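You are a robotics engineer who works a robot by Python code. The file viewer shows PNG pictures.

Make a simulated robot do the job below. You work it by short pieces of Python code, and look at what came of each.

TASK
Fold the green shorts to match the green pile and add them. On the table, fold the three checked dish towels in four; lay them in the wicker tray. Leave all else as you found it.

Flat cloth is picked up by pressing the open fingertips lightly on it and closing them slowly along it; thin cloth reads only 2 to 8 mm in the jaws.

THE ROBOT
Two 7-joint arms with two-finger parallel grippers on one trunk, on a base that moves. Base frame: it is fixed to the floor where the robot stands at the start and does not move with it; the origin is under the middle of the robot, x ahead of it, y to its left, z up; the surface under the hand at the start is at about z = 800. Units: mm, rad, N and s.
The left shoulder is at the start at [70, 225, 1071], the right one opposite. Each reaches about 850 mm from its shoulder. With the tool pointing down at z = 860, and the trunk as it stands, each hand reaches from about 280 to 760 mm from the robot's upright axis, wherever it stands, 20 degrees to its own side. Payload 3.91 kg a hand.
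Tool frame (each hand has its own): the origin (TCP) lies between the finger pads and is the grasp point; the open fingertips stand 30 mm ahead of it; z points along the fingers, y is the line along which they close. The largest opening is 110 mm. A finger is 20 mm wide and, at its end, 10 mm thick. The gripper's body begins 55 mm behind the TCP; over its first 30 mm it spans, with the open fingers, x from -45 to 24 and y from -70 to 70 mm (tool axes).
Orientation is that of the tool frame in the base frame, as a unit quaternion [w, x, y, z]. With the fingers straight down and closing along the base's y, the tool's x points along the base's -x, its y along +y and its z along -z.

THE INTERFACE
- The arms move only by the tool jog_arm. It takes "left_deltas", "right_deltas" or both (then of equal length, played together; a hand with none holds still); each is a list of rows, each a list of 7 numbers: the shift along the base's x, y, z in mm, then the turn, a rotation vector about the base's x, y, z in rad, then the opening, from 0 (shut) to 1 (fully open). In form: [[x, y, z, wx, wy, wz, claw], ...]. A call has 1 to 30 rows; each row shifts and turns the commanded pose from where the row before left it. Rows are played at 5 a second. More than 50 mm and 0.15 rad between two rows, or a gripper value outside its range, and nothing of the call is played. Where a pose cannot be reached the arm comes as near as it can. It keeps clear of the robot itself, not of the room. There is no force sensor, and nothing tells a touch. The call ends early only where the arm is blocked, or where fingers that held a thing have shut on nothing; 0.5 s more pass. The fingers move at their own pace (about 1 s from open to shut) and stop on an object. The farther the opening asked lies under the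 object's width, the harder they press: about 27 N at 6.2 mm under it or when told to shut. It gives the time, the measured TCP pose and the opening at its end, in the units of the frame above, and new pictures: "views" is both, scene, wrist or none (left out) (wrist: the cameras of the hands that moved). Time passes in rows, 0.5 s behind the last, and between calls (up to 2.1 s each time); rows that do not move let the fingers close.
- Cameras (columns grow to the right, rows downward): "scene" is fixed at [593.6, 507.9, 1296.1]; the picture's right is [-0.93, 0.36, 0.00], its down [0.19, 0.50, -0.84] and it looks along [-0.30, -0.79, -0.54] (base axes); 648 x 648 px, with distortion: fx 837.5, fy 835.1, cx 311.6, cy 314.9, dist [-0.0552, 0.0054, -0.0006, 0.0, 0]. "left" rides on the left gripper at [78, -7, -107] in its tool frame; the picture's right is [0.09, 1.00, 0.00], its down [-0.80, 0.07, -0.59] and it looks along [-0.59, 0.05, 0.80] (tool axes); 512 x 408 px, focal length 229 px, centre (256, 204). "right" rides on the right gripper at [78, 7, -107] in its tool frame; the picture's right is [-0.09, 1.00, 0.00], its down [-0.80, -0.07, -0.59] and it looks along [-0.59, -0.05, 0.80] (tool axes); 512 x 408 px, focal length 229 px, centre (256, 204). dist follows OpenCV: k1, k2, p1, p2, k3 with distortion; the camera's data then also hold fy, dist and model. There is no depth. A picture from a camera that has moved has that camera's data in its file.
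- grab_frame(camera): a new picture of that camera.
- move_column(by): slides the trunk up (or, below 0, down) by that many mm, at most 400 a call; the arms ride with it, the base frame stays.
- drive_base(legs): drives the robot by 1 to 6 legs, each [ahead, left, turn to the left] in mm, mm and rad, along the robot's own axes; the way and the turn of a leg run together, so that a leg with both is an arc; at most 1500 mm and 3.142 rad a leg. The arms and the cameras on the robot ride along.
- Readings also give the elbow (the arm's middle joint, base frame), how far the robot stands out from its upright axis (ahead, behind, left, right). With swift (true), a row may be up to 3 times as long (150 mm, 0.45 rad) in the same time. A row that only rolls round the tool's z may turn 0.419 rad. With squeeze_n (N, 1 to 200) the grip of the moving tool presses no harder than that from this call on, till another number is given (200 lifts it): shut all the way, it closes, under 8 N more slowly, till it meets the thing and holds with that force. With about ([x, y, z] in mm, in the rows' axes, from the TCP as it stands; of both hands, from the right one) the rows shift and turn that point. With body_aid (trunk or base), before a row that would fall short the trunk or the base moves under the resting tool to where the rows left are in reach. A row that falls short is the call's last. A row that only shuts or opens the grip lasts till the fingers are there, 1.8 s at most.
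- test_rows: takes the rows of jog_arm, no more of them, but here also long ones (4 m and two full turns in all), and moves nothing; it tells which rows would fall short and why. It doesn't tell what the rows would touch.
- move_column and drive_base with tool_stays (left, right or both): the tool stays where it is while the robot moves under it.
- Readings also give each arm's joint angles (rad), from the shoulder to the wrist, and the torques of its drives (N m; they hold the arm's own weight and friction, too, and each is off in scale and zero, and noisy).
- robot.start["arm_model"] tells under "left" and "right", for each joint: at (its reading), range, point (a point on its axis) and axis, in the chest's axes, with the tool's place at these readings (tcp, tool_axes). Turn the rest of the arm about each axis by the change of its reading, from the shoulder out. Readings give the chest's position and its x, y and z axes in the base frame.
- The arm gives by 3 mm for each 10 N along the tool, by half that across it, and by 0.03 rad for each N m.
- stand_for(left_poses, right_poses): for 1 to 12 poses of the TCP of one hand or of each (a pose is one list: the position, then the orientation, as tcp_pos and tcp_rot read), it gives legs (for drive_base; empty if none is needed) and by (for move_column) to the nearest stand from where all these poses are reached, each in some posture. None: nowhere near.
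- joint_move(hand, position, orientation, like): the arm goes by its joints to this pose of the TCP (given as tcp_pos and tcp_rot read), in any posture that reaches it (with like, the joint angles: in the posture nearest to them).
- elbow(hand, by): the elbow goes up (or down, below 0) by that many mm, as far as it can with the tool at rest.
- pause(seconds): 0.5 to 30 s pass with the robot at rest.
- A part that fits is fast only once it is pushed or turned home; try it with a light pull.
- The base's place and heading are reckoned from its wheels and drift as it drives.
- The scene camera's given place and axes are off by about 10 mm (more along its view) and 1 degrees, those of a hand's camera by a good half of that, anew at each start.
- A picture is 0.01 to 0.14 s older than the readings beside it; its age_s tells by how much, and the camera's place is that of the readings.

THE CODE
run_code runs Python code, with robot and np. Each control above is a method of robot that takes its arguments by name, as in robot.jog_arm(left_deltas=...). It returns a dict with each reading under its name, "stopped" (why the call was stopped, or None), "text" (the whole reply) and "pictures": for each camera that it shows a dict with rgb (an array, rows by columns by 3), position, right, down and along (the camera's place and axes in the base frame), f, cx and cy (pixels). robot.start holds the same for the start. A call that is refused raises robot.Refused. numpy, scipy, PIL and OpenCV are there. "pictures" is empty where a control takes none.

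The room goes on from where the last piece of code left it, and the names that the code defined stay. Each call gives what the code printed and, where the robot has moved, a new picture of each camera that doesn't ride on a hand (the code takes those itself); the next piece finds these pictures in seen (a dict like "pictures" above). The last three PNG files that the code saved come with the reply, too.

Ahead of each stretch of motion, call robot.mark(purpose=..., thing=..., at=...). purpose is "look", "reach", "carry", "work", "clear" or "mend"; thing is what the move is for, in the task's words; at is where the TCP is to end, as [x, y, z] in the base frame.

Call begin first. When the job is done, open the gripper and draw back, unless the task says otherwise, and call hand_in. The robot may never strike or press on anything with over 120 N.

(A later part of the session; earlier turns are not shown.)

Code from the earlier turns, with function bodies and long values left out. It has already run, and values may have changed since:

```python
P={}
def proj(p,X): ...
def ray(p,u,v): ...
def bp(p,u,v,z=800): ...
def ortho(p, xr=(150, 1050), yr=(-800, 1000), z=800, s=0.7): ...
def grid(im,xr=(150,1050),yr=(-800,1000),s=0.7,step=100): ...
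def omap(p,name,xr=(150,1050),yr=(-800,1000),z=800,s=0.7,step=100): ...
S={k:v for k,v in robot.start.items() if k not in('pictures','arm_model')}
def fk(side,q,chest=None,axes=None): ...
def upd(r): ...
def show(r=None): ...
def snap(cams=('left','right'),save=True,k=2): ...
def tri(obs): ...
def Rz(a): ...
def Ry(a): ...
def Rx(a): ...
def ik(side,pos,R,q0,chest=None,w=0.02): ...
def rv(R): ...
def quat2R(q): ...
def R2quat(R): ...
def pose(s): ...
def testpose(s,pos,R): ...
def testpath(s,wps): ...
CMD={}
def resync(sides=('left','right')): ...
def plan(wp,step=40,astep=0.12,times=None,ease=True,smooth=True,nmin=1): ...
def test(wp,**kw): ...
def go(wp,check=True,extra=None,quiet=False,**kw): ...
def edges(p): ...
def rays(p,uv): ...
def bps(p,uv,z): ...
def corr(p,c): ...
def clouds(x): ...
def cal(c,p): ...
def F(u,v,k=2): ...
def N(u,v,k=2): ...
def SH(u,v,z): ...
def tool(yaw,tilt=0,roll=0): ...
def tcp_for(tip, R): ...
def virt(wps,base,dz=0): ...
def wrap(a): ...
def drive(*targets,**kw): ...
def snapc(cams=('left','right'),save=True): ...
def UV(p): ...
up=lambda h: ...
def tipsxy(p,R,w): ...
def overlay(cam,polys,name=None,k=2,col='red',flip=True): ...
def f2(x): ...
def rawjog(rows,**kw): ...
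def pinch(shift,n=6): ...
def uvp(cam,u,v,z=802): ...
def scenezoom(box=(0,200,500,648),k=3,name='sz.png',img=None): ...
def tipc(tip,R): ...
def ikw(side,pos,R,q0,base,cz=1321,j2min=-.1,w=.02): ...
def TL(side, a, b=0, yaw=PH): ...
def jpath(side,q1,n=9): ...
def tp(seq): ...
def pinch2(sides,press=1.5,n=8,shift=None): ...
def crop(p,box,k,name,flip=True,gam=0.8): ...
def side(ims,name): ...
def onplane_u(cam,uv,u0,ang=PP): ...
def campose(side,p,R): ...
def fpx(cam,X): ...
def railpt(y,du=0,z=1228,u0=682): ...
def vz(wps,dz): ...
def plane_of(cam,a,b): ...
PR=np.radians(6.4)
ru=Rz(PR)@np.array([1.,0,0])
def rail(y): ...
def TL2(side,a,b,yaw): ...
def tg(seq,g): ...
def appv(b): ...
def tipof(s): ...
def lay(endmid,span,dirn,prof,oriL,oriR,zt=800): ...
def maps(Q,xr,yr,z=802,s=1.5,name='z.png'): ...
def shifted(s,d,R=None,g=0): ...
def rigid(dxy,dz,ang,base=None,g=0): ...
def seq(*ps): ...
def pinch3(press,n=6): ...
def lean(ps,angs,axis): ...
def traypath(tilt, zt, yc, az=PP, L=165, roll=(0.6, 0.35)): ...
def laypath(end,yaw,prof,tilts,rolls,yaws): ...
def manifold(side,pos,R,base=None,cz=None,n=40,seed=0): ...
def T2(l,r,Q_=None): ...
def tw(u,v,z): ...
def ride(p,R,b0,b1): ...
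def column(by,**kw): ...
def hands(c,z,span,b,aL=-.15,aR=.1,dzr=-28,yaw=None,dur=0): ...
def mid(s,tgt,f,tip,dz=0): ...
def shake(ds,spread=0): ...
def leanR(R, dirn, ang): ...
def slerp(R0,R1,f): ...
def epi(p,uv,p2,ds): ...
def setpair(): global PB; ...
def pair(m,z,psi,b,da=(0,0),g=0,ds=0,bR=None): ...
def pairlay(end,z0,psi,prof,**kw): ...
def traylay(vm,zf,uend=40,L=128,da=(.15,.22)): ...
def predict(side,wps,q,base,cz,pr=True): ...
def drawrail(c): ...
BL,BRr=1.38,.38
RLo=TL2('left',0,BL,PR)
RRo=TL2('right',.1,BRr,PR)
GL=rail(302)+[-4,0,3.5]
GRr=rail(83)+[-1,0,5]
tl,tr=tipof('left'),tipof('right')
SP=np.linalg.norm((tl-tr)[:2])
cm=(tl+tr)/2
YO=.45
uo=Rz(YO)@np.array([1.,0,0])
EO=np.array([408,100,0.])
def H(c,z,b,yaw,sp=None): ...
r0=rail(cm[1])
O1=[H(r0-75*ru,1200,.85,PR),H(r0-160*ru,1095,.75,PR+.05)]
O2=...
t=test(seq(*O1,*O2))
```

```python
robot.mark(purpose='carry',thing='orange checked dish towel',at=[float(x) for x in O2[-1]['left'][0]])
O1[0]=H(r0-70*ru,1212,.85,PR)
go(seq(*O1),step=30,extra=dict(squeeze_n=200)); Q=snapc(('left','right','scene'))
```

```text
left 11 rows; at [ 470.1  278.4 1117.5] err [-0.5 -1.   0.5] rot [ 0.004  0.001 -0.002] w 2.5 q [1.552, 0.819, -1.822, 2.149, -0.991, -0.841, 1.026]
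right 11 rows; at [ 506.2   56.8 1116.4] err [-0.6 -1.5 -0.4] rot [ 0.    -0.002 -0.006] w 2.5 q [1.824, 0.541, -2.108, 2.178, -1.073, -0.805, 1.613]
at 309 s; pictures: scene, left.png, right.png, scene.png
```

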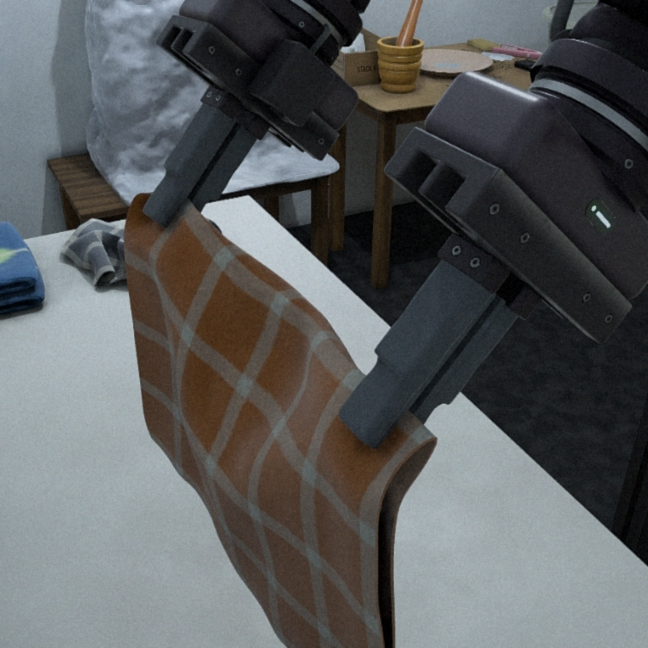

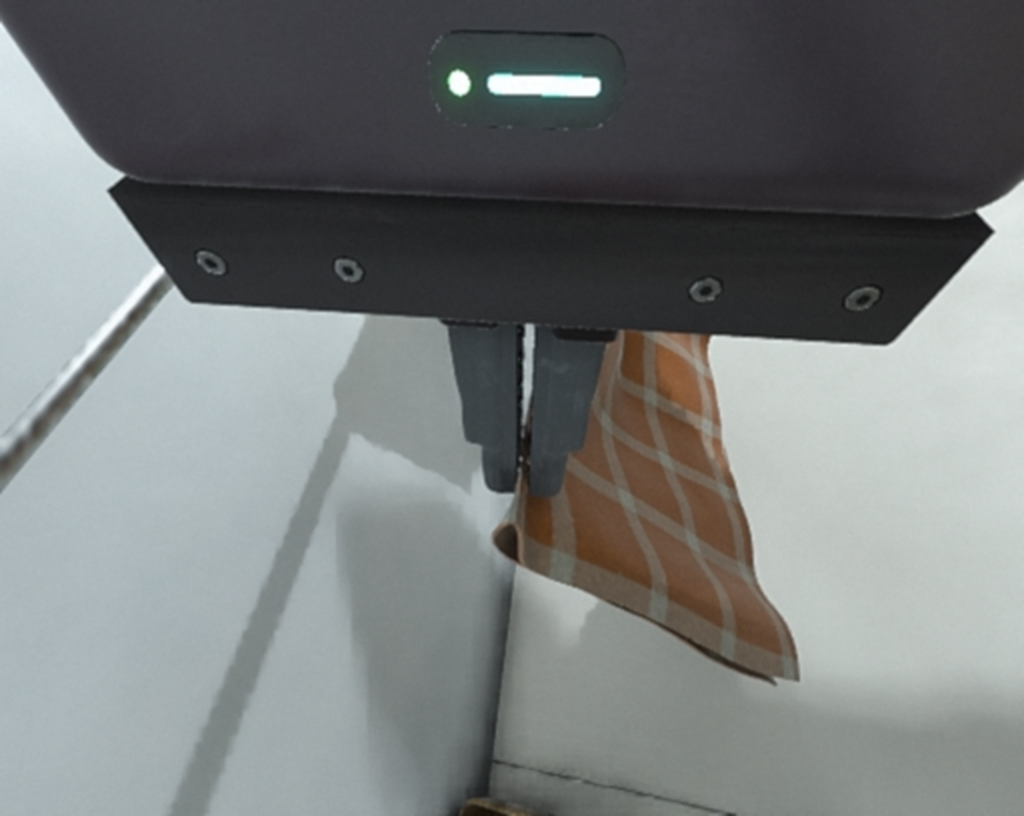

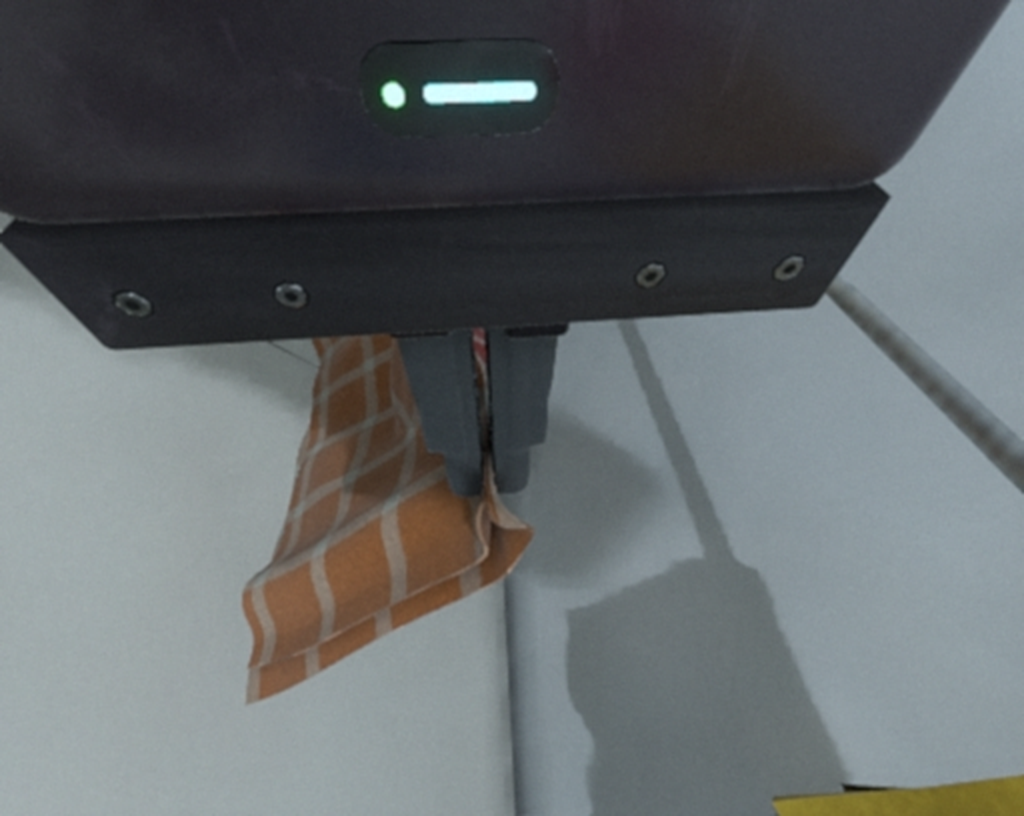

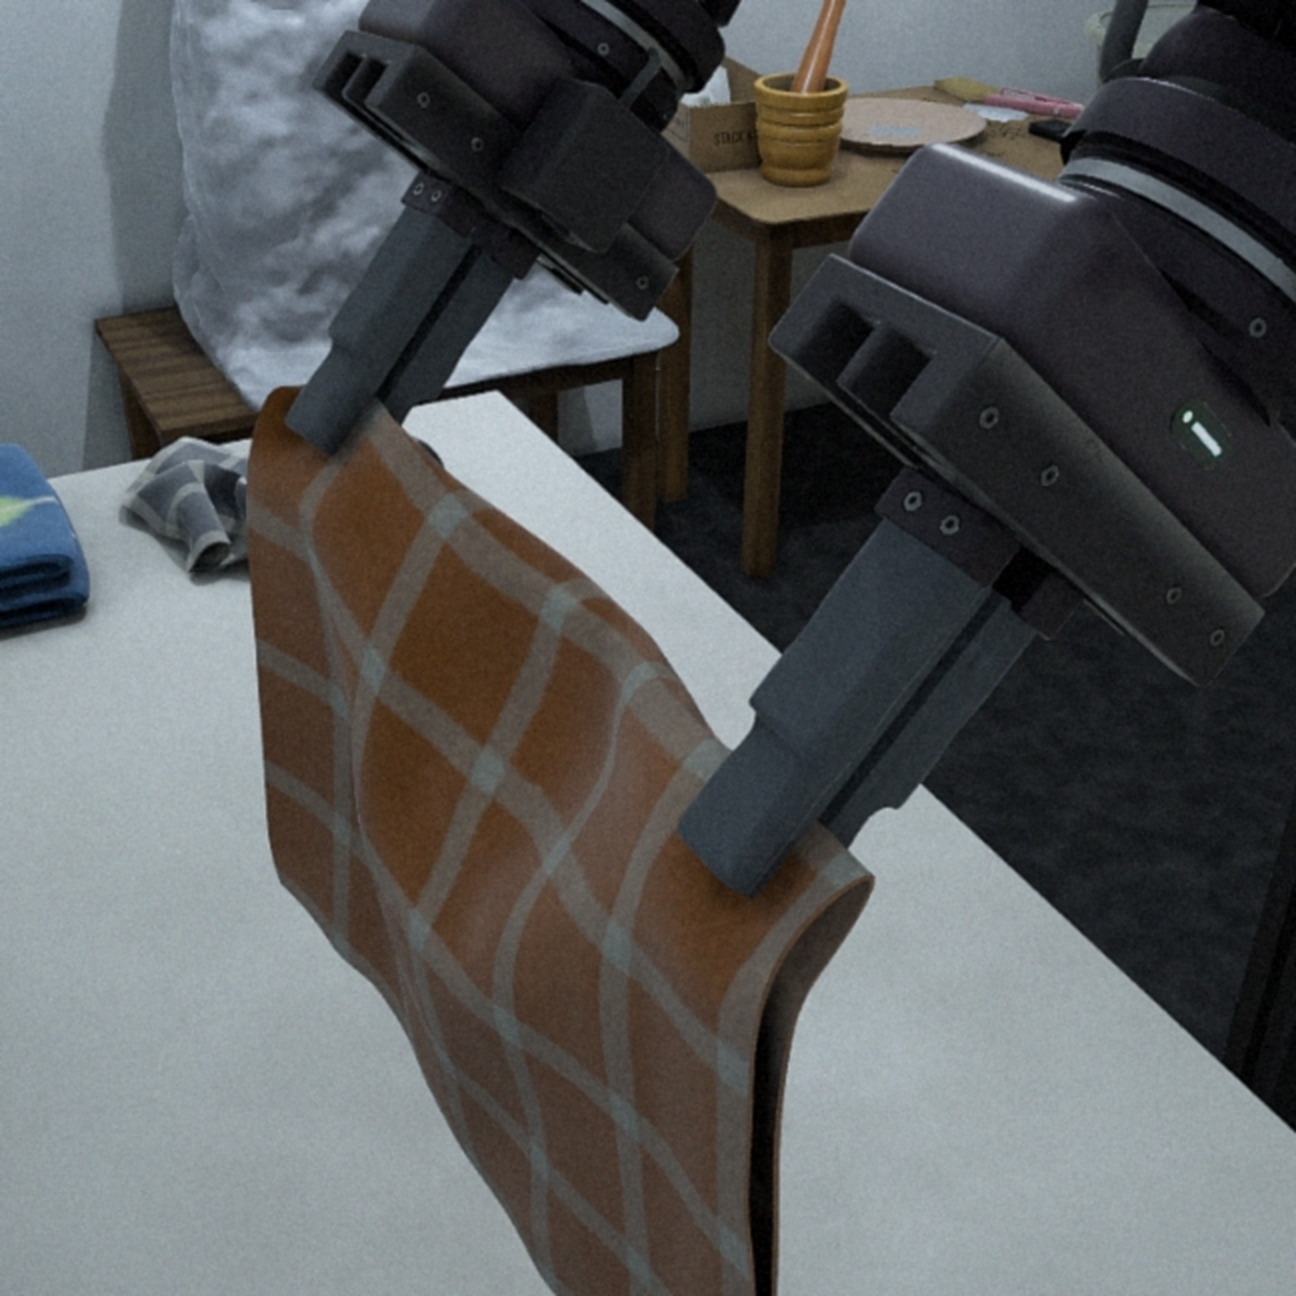

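```python
O2=[H(EO+d*uo,800+h,b,y,SP+5) for d,h,b,y in [(208,212,.65,YO),(192,178,.62,YO),(150,156,.6,YO),(85,100,.55,YO),(25,42,.5,YO),(-12,13,.45,YO)]]
go(seq(*O2),step=30); Q=snapc(('left','right','scene'))
```

```text
left 16 rows; at [336.7 189.8 840.8] err [ 0.4 -1.1  0.8] rot [ 0.003 -0.003  0.002] w 2.5 q [1.009, 0.354, -2.1, 1.662, -0.745, -1.033, 1.337]
right 16 rows; at [435.4 -16.4 839.9] err [-0.6 -1.1  0. ] rot [ 0.    -0.001 -0.003] w 2.5 q [1.061, 0.766, -2.183, 1.737, -0.105, -0.63, 0.346]
at 315 s; pictures: scene, left.png, right.png, scene.png
```

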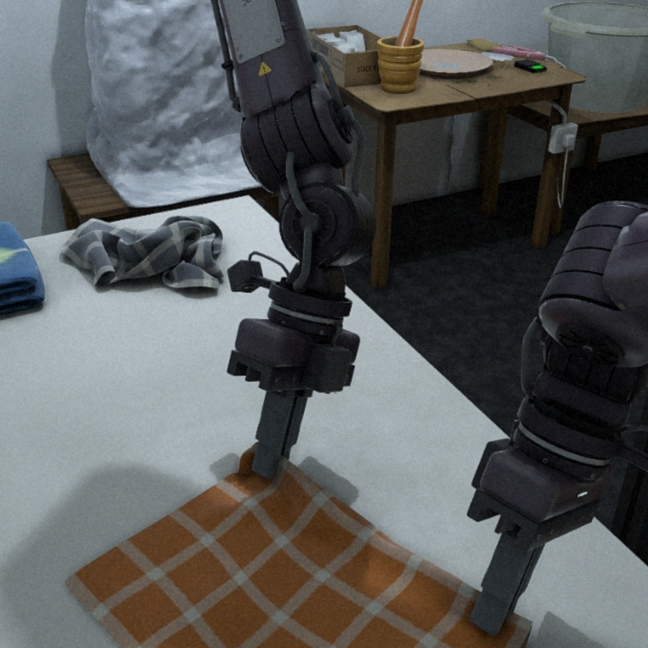

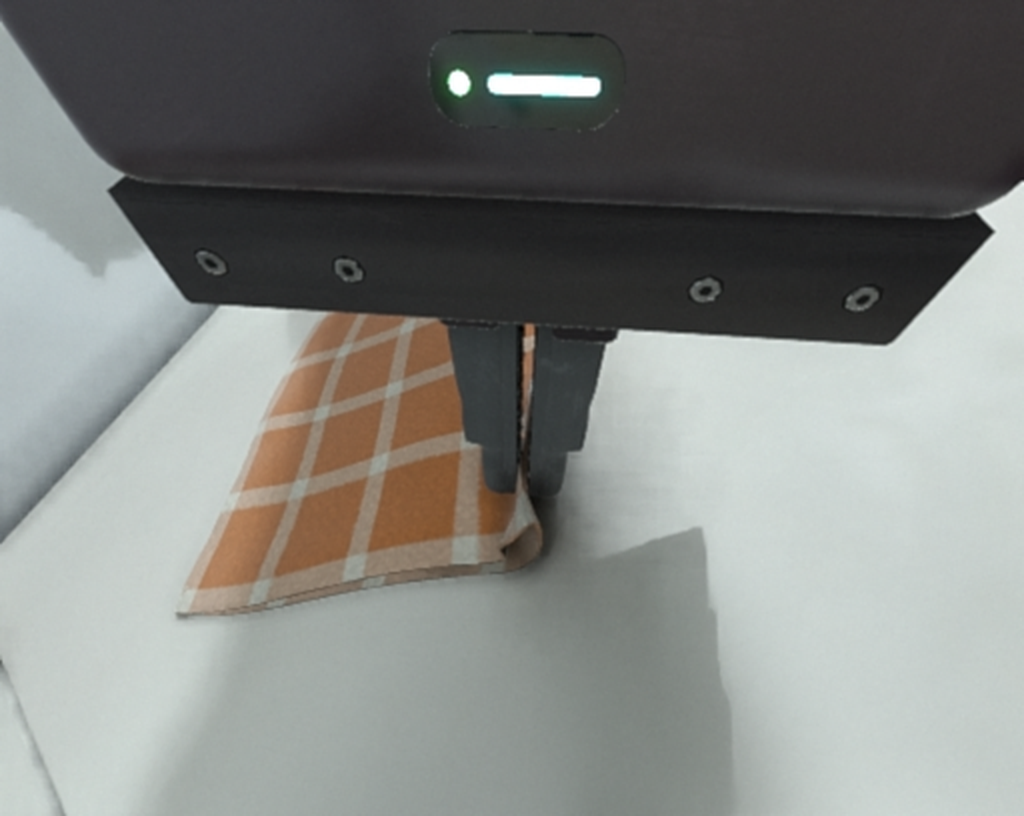

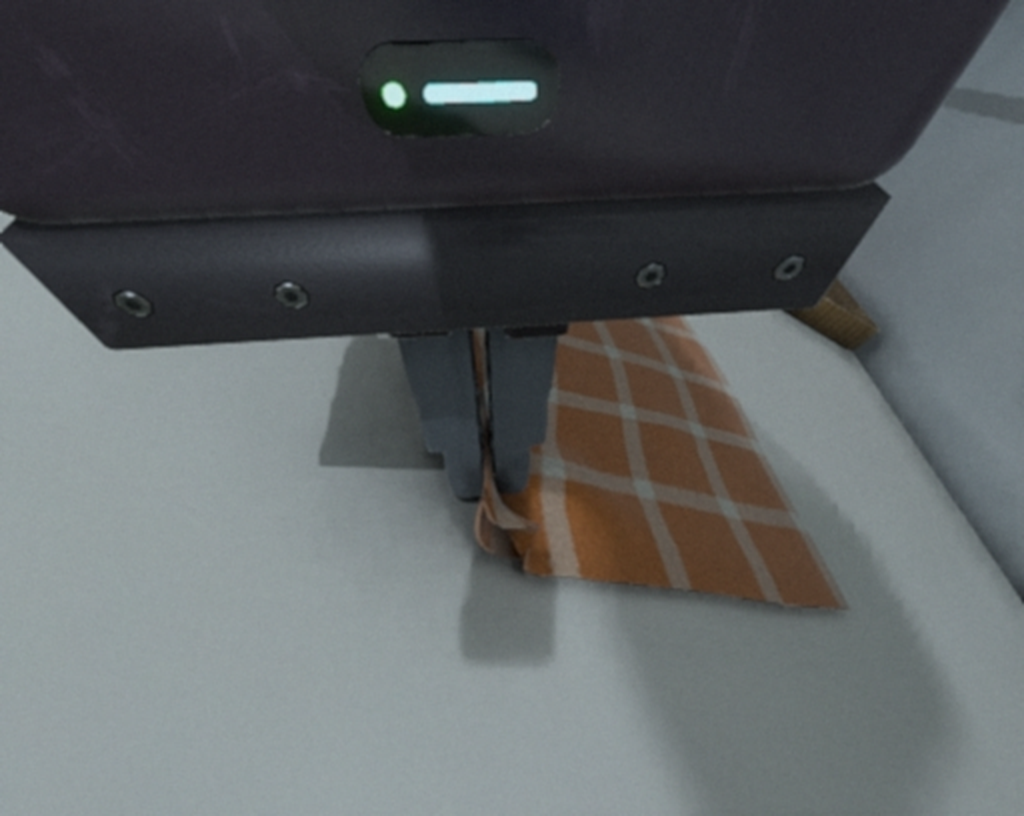

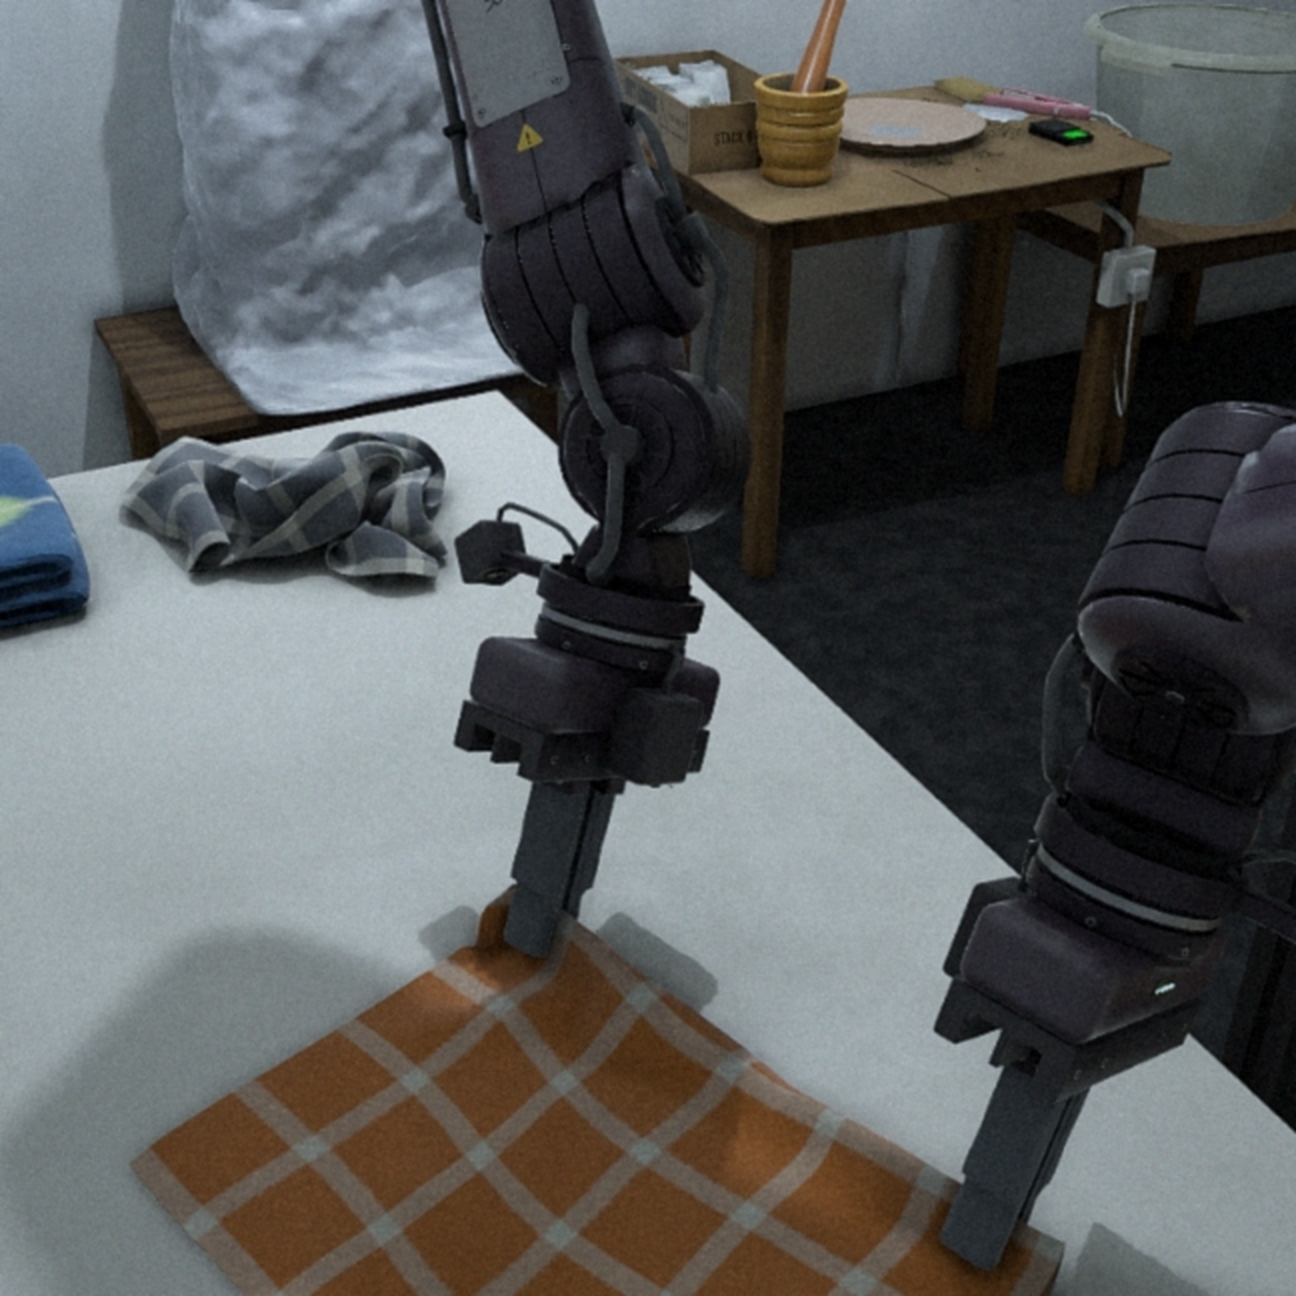

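```python
FL=bp(Q['left'],*F(177,613),802); FRr=bp(Q['right'],*F(846,607),802); cm=(tipof('left')+tipof('right'))/2
d=(FL+FRr)/2-cm; YF=np.arctan2(d[1],d[0]); print(FL,FRr,np.linalg.norm(FL-FRr),np.linalg.norm(d[:2]),YF)
uf=Rz(YF)@np.array([1.,0,0]); vf=Rz(YF)@np.array([0,1.,0])
RN=tool(YF,.36); RFa=tool(YF-np.pi,-.08)
GN=cm*[1,1,0]+2*uf; GF=GN+149*uf
pl,Rl=CMD['left']; pr,Rr=CMD['right']
Lw=[(pl-4*uf,Rl,.3),(pl-10*uf+up(45),Rl,.42),(tcp_for(GF+up(945)+50*vf-40*uf,slerp(Rl,RFa,.7)),slerp(Rl,RFa,.7),.5),(tcp_for(GF+up(965),RFa),RFa,.5)]
Rw=[(pr-4*uf,Rr,.3),(pr-10*uf+up(45),Rr,.42),(tcp_for(GN+up(945)-45*vf,slerp(Rr,RN,.7)),slerp(Rr,RN,.7),.5),(tcp_for(GN+up(965),RN),RN,.5)]
WP={'left':Lw,'right':Rw}
t=test(WP,times=[2.5,2,8,4.5]); print(t)
if 'every row' in t:
    robot.mark(purpose='reach',thing='orange checked dish towel',at=[float(x) for x in tcp_for(GF+up(802),RFa)])
    go(WP,times=[2.5,2,8,4.5]); Q=snapc(('left','right'))
    maps(Q,(280,660),(-60,350),z=803,s=2)
```

```text
[490.907 311.34  802.   ] [624.479  43.187 802.   ] 299.57935180596604 180.45283669027194 0.4747190548363639
18 rows: every row is in reach
left 18 rows; at [538.8 166.4 996. ] err [ 0.6 -0.9  0.3] rot [-0.005 -0.001  0.002] w 54.8 q [1.503, 0.038, -1.983, 1.134, -1.14, 0.028, -0.22]
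right 18 rows; at [398.5  93.8 996.5] err [ 0.6 -1.3 -0.1] rot [0.002 0.    0.002] w 53.2 q [1.009, 0.492, -1.529, 1.963, -1.365, -0.88, 2.69]
at 319 s; pictures: scene, left.png, right.png, z.png
```

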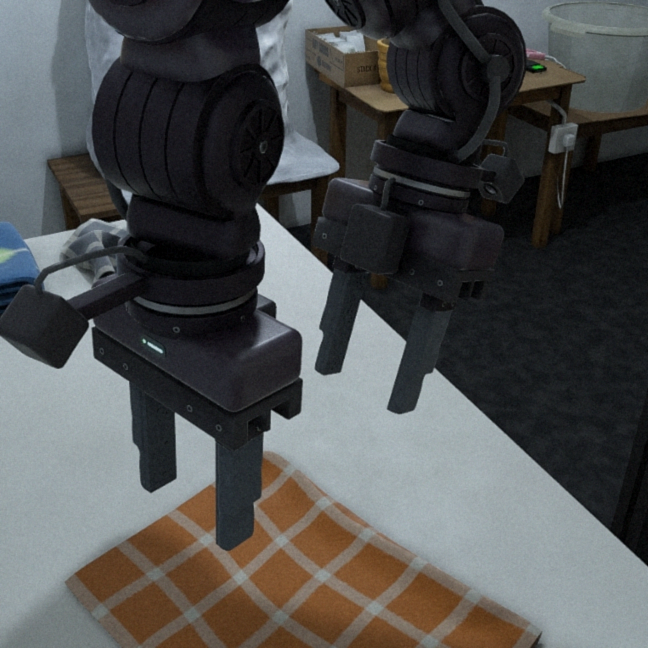

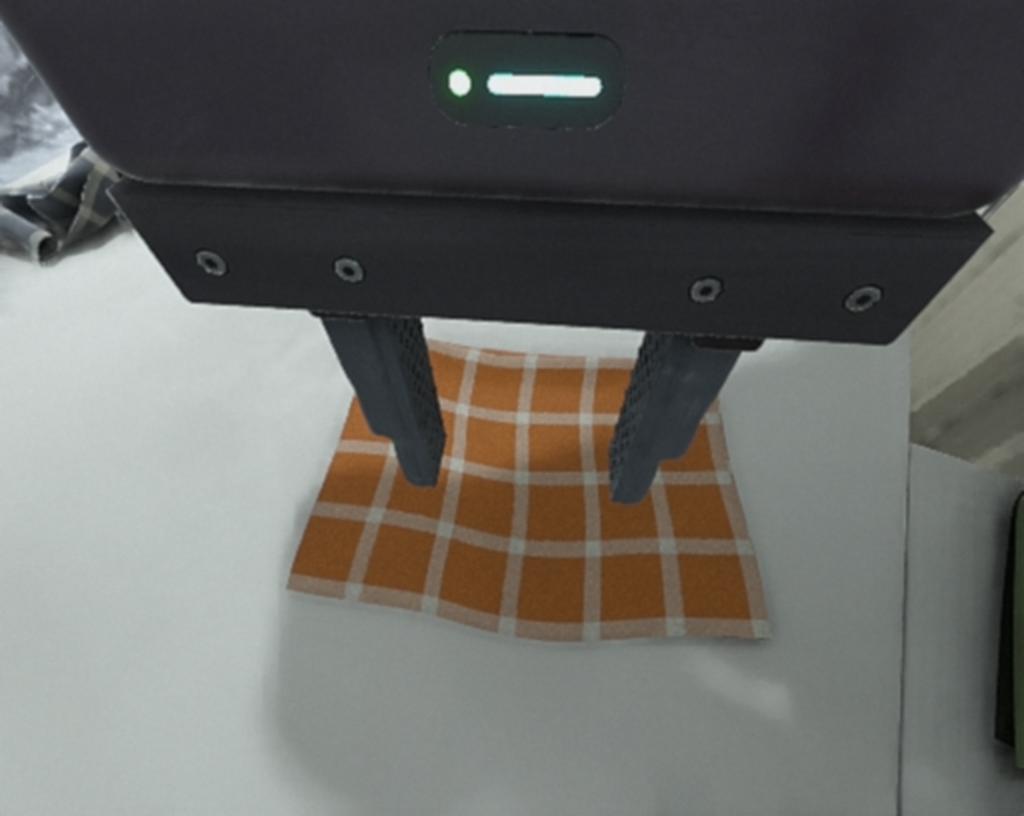

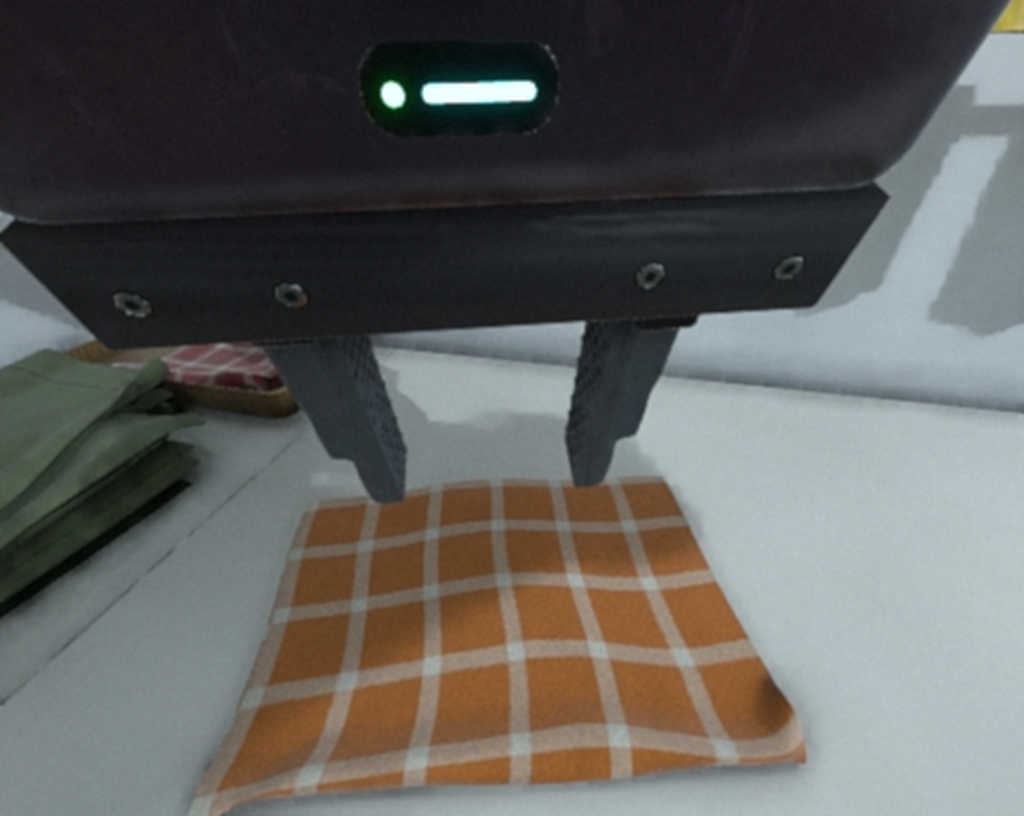

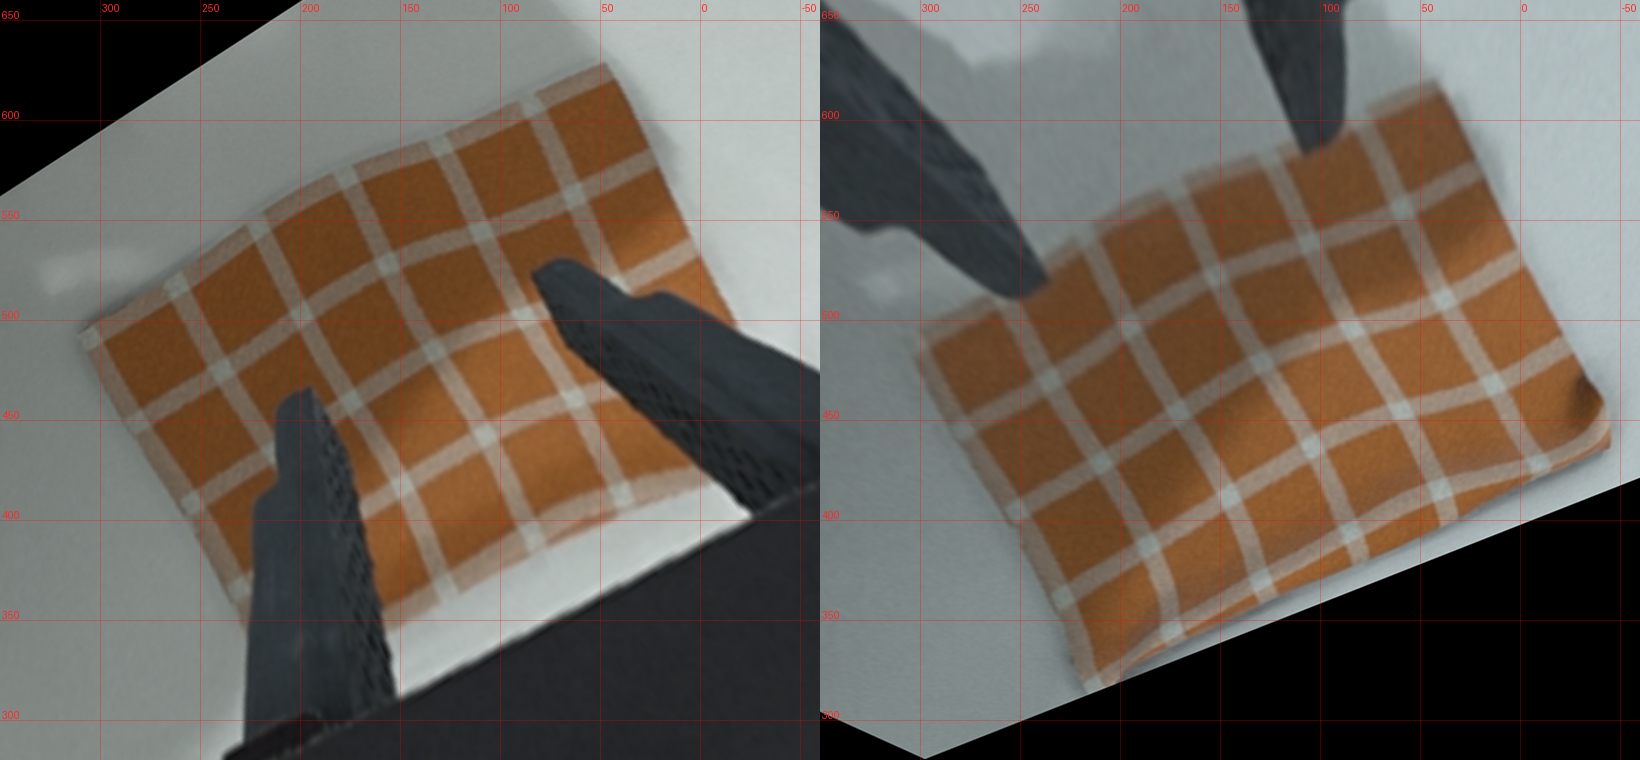

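```python
sN=bp(Q['right'],*F(520,783),805); sF=bp(Q['left'],*F(505,638),803); YF=np.arctan2(*(sF-sN)[1::-1]); print(sN,sF,np.linalg.norm(sF-sN),YF)
uf=Rz(YF)@np.array([1.,0,0]); vf=Rz(YF)@np.array([0,1.,0])
N0=sN*[1,1,0]+4*vf
RN=tool(YF,.36); RFa=tool(YF-np.pi,-.08)
GN=N0+17*uf; GF=N0+168*uf
column(-120)
off={s:(pose(s)[0]-CMD[s][0])*[1,1,0] for s in CMD}
go({'left':[(tcp_for(GF+up(802.5),RFa)-off['left'],RFa,.5)],'right':[(tcp_for(GN+up(802.5),RN)-off['right'],RN,.5)]},times=[3.5])
Q=snapc(('left','right'))
```

```text
[378.815  79.43  805.   ] [577.233 178.297 803.   ] 221.69427375260994 0.462268954969387
chest [24.5, 30.8, 1279.8] stopped None [('left', array([ 0.9, -1.2,  1.5])), ('right', array([-0.1, -0.9,  0.2]))]
left 5 rows; at [534.4 160.7 834. ] err [ 1.1 -1.8  0.8] rot [-0.001  0.004  0.006] w 54.8 q [1.429, -0.016, -2.042, 1.045, -1.072, 0.024, -0.241]
right 5 rows; at [391.7  89.8 834.9] err [ 0.4 -1.2  0.8] rot [-0.002 -0.002 -0.001] w 53.2 q [0.935, 0.513, -1.588, 1.902, -1.173, -0.949, 2.536]
at 322 s; pictures: scene, left.png, right.png
```

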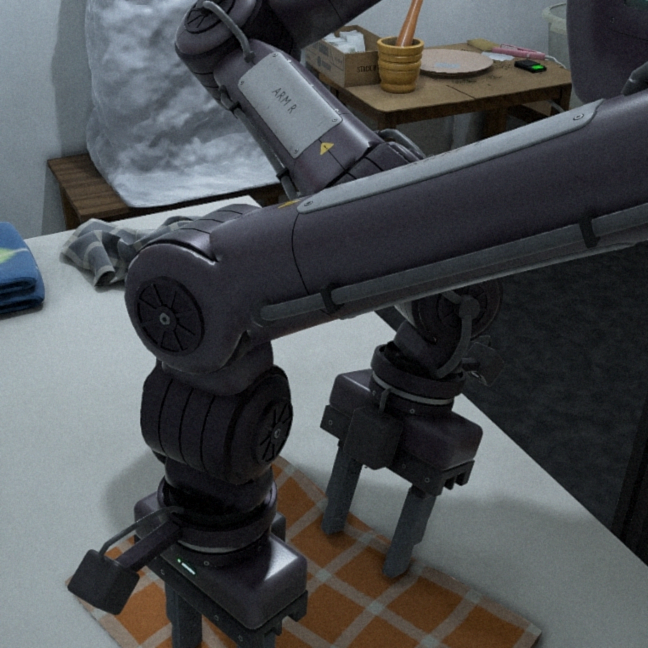

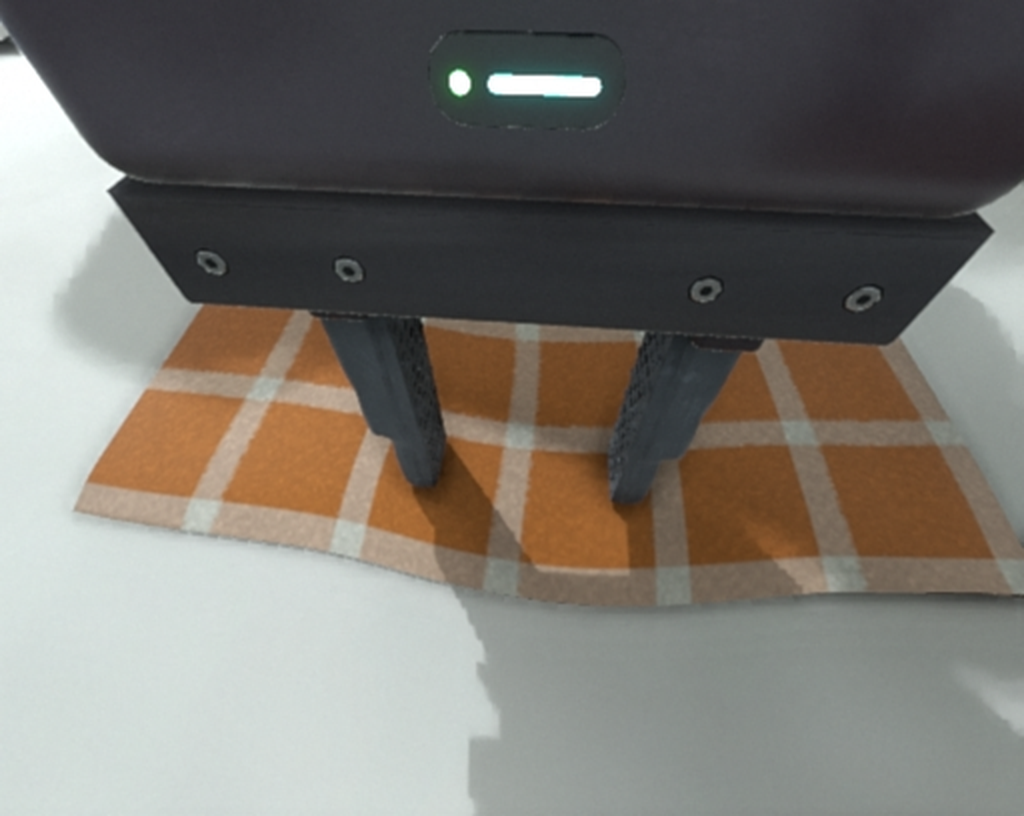

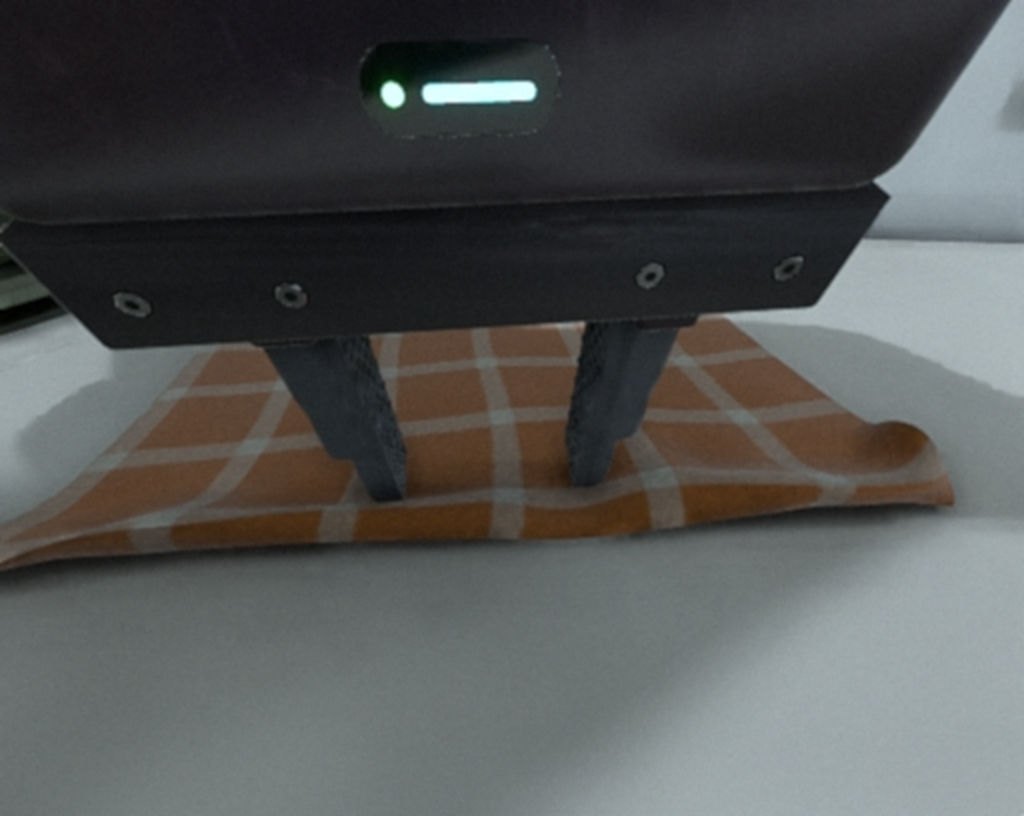

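```python
r=pinch3({'left':3.2,'right':2.6},n=8)
if r['stopped']: rawjog({s:[[0,0,-2.0,0,0,0,0],[0,0,0,0,0,0,0]] for s in CMD})
Q=snapc(('left','right'))
```

```text
time_s: 328.2
left_tcp_pos: [534.6, 160.4, 833.3]
left_tcp_rot: [-0.008, 0.973, 0.228, 0.037]
left_grip_width: 11.5
left_joint angles: [1.428, -0.016, -2.04, 1.044, -1.07, 0.024, -0.25]
left_joint torques: [18.39, 0.29, 6.07, -1.62, 0.16, -0.37, 0.17]
left_elbow: [320.0, 320.0, 1228.0]
right_tcp_pos: [392.2, 90.1, 834.2]
right_tcp_rot: [0.174, -0.225, 0.958, 0.04]
right_grip_width: 6.2
right_joint angles: [0.932, 0.515, -1.583, 1.899, -1.169, -0.948, 2.525]
right_joint torques: [15.97, 0.06, 3.75, 4.1, 0.15, -0.27, 0.04]
right_elbow: [388.0, -239.0, 1118.0]
left joints allow a turn about the tool's z of: [3.142, -5.061]
right joints allow a turn about the tool's z of: [3.84, -6.109]
trunk travel left (down, up): [-775.0, 165.0]
robot x, y, heading: [17.5, 29.7, 0.262]
stands out: [620.0, 260.0, 290.0, 420.0]
chest position: [24.7, 30.6, 1279.6]
chest axes: [[0.9661, 0.2582, -0.0043], [-0.2582, 0.9661, 0.0007], [0.0044, 0.0004, 1.0]]
stopped in row 8 (right hand): the held thing left the tool; the commanded pose is now the measured one
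left at [534.6 160.4 833.3] err [0. 0. 0.] w 11.5 stopped stopped in row 8 (right hand): the held thing left the tool; the commanded pose is now the measured one
right at [392.2  90.1 834.2] err [0. 0. 0.] w 6.2 stopped stopped in row 8 (right hand): the held thing left the tool; the commanded pose is now the measured one
left at [534.8 160.2 832.8] err [ 0.2 -0.2  1.5] w 10.5 stopped None
right at [392.   90.2 834. ] err [-0.2  0.1  1.8] w 2.0 stopped None
at 329 s; pictures: scene, left.png, right.png
```

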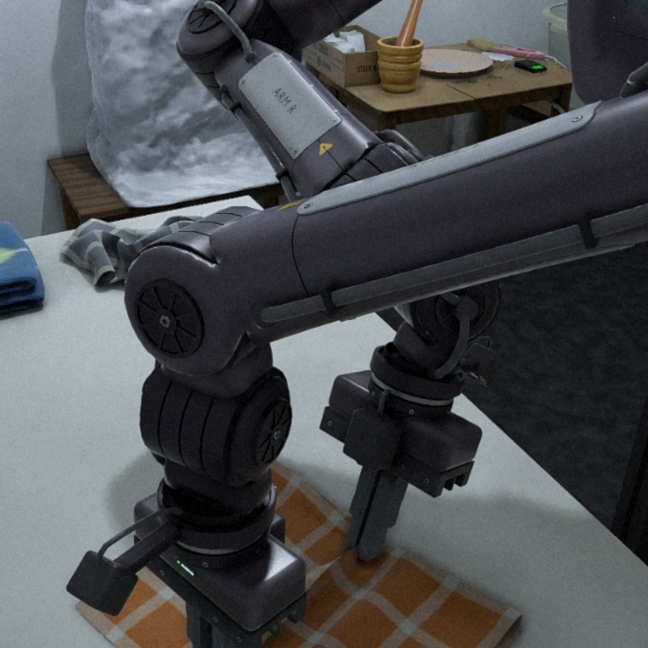

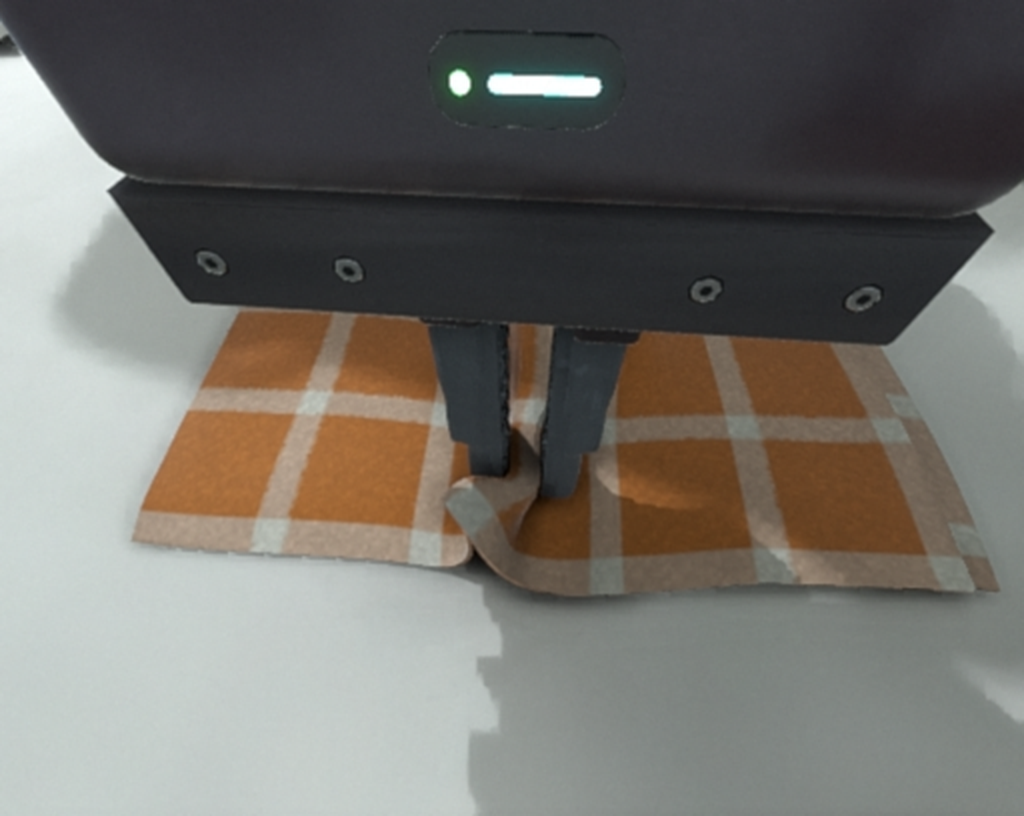

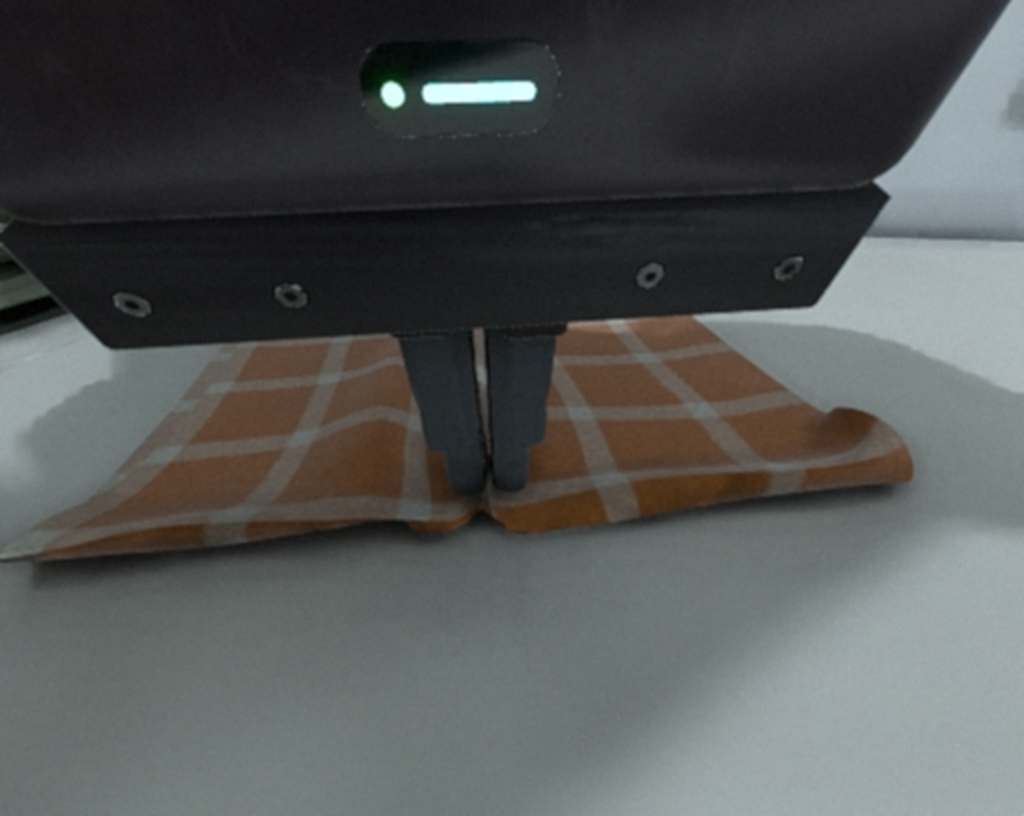

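```python
crop(P['right'],(340,330,640,570),4,'b.png',gam=.6)
sc=robot.grab_frame(camera='scene')['pictures']['scene']; scenezoom((270,470,470,648),6,'c.png',sc)
```

```text
at 329 s; pictures: b.png, c.png
```

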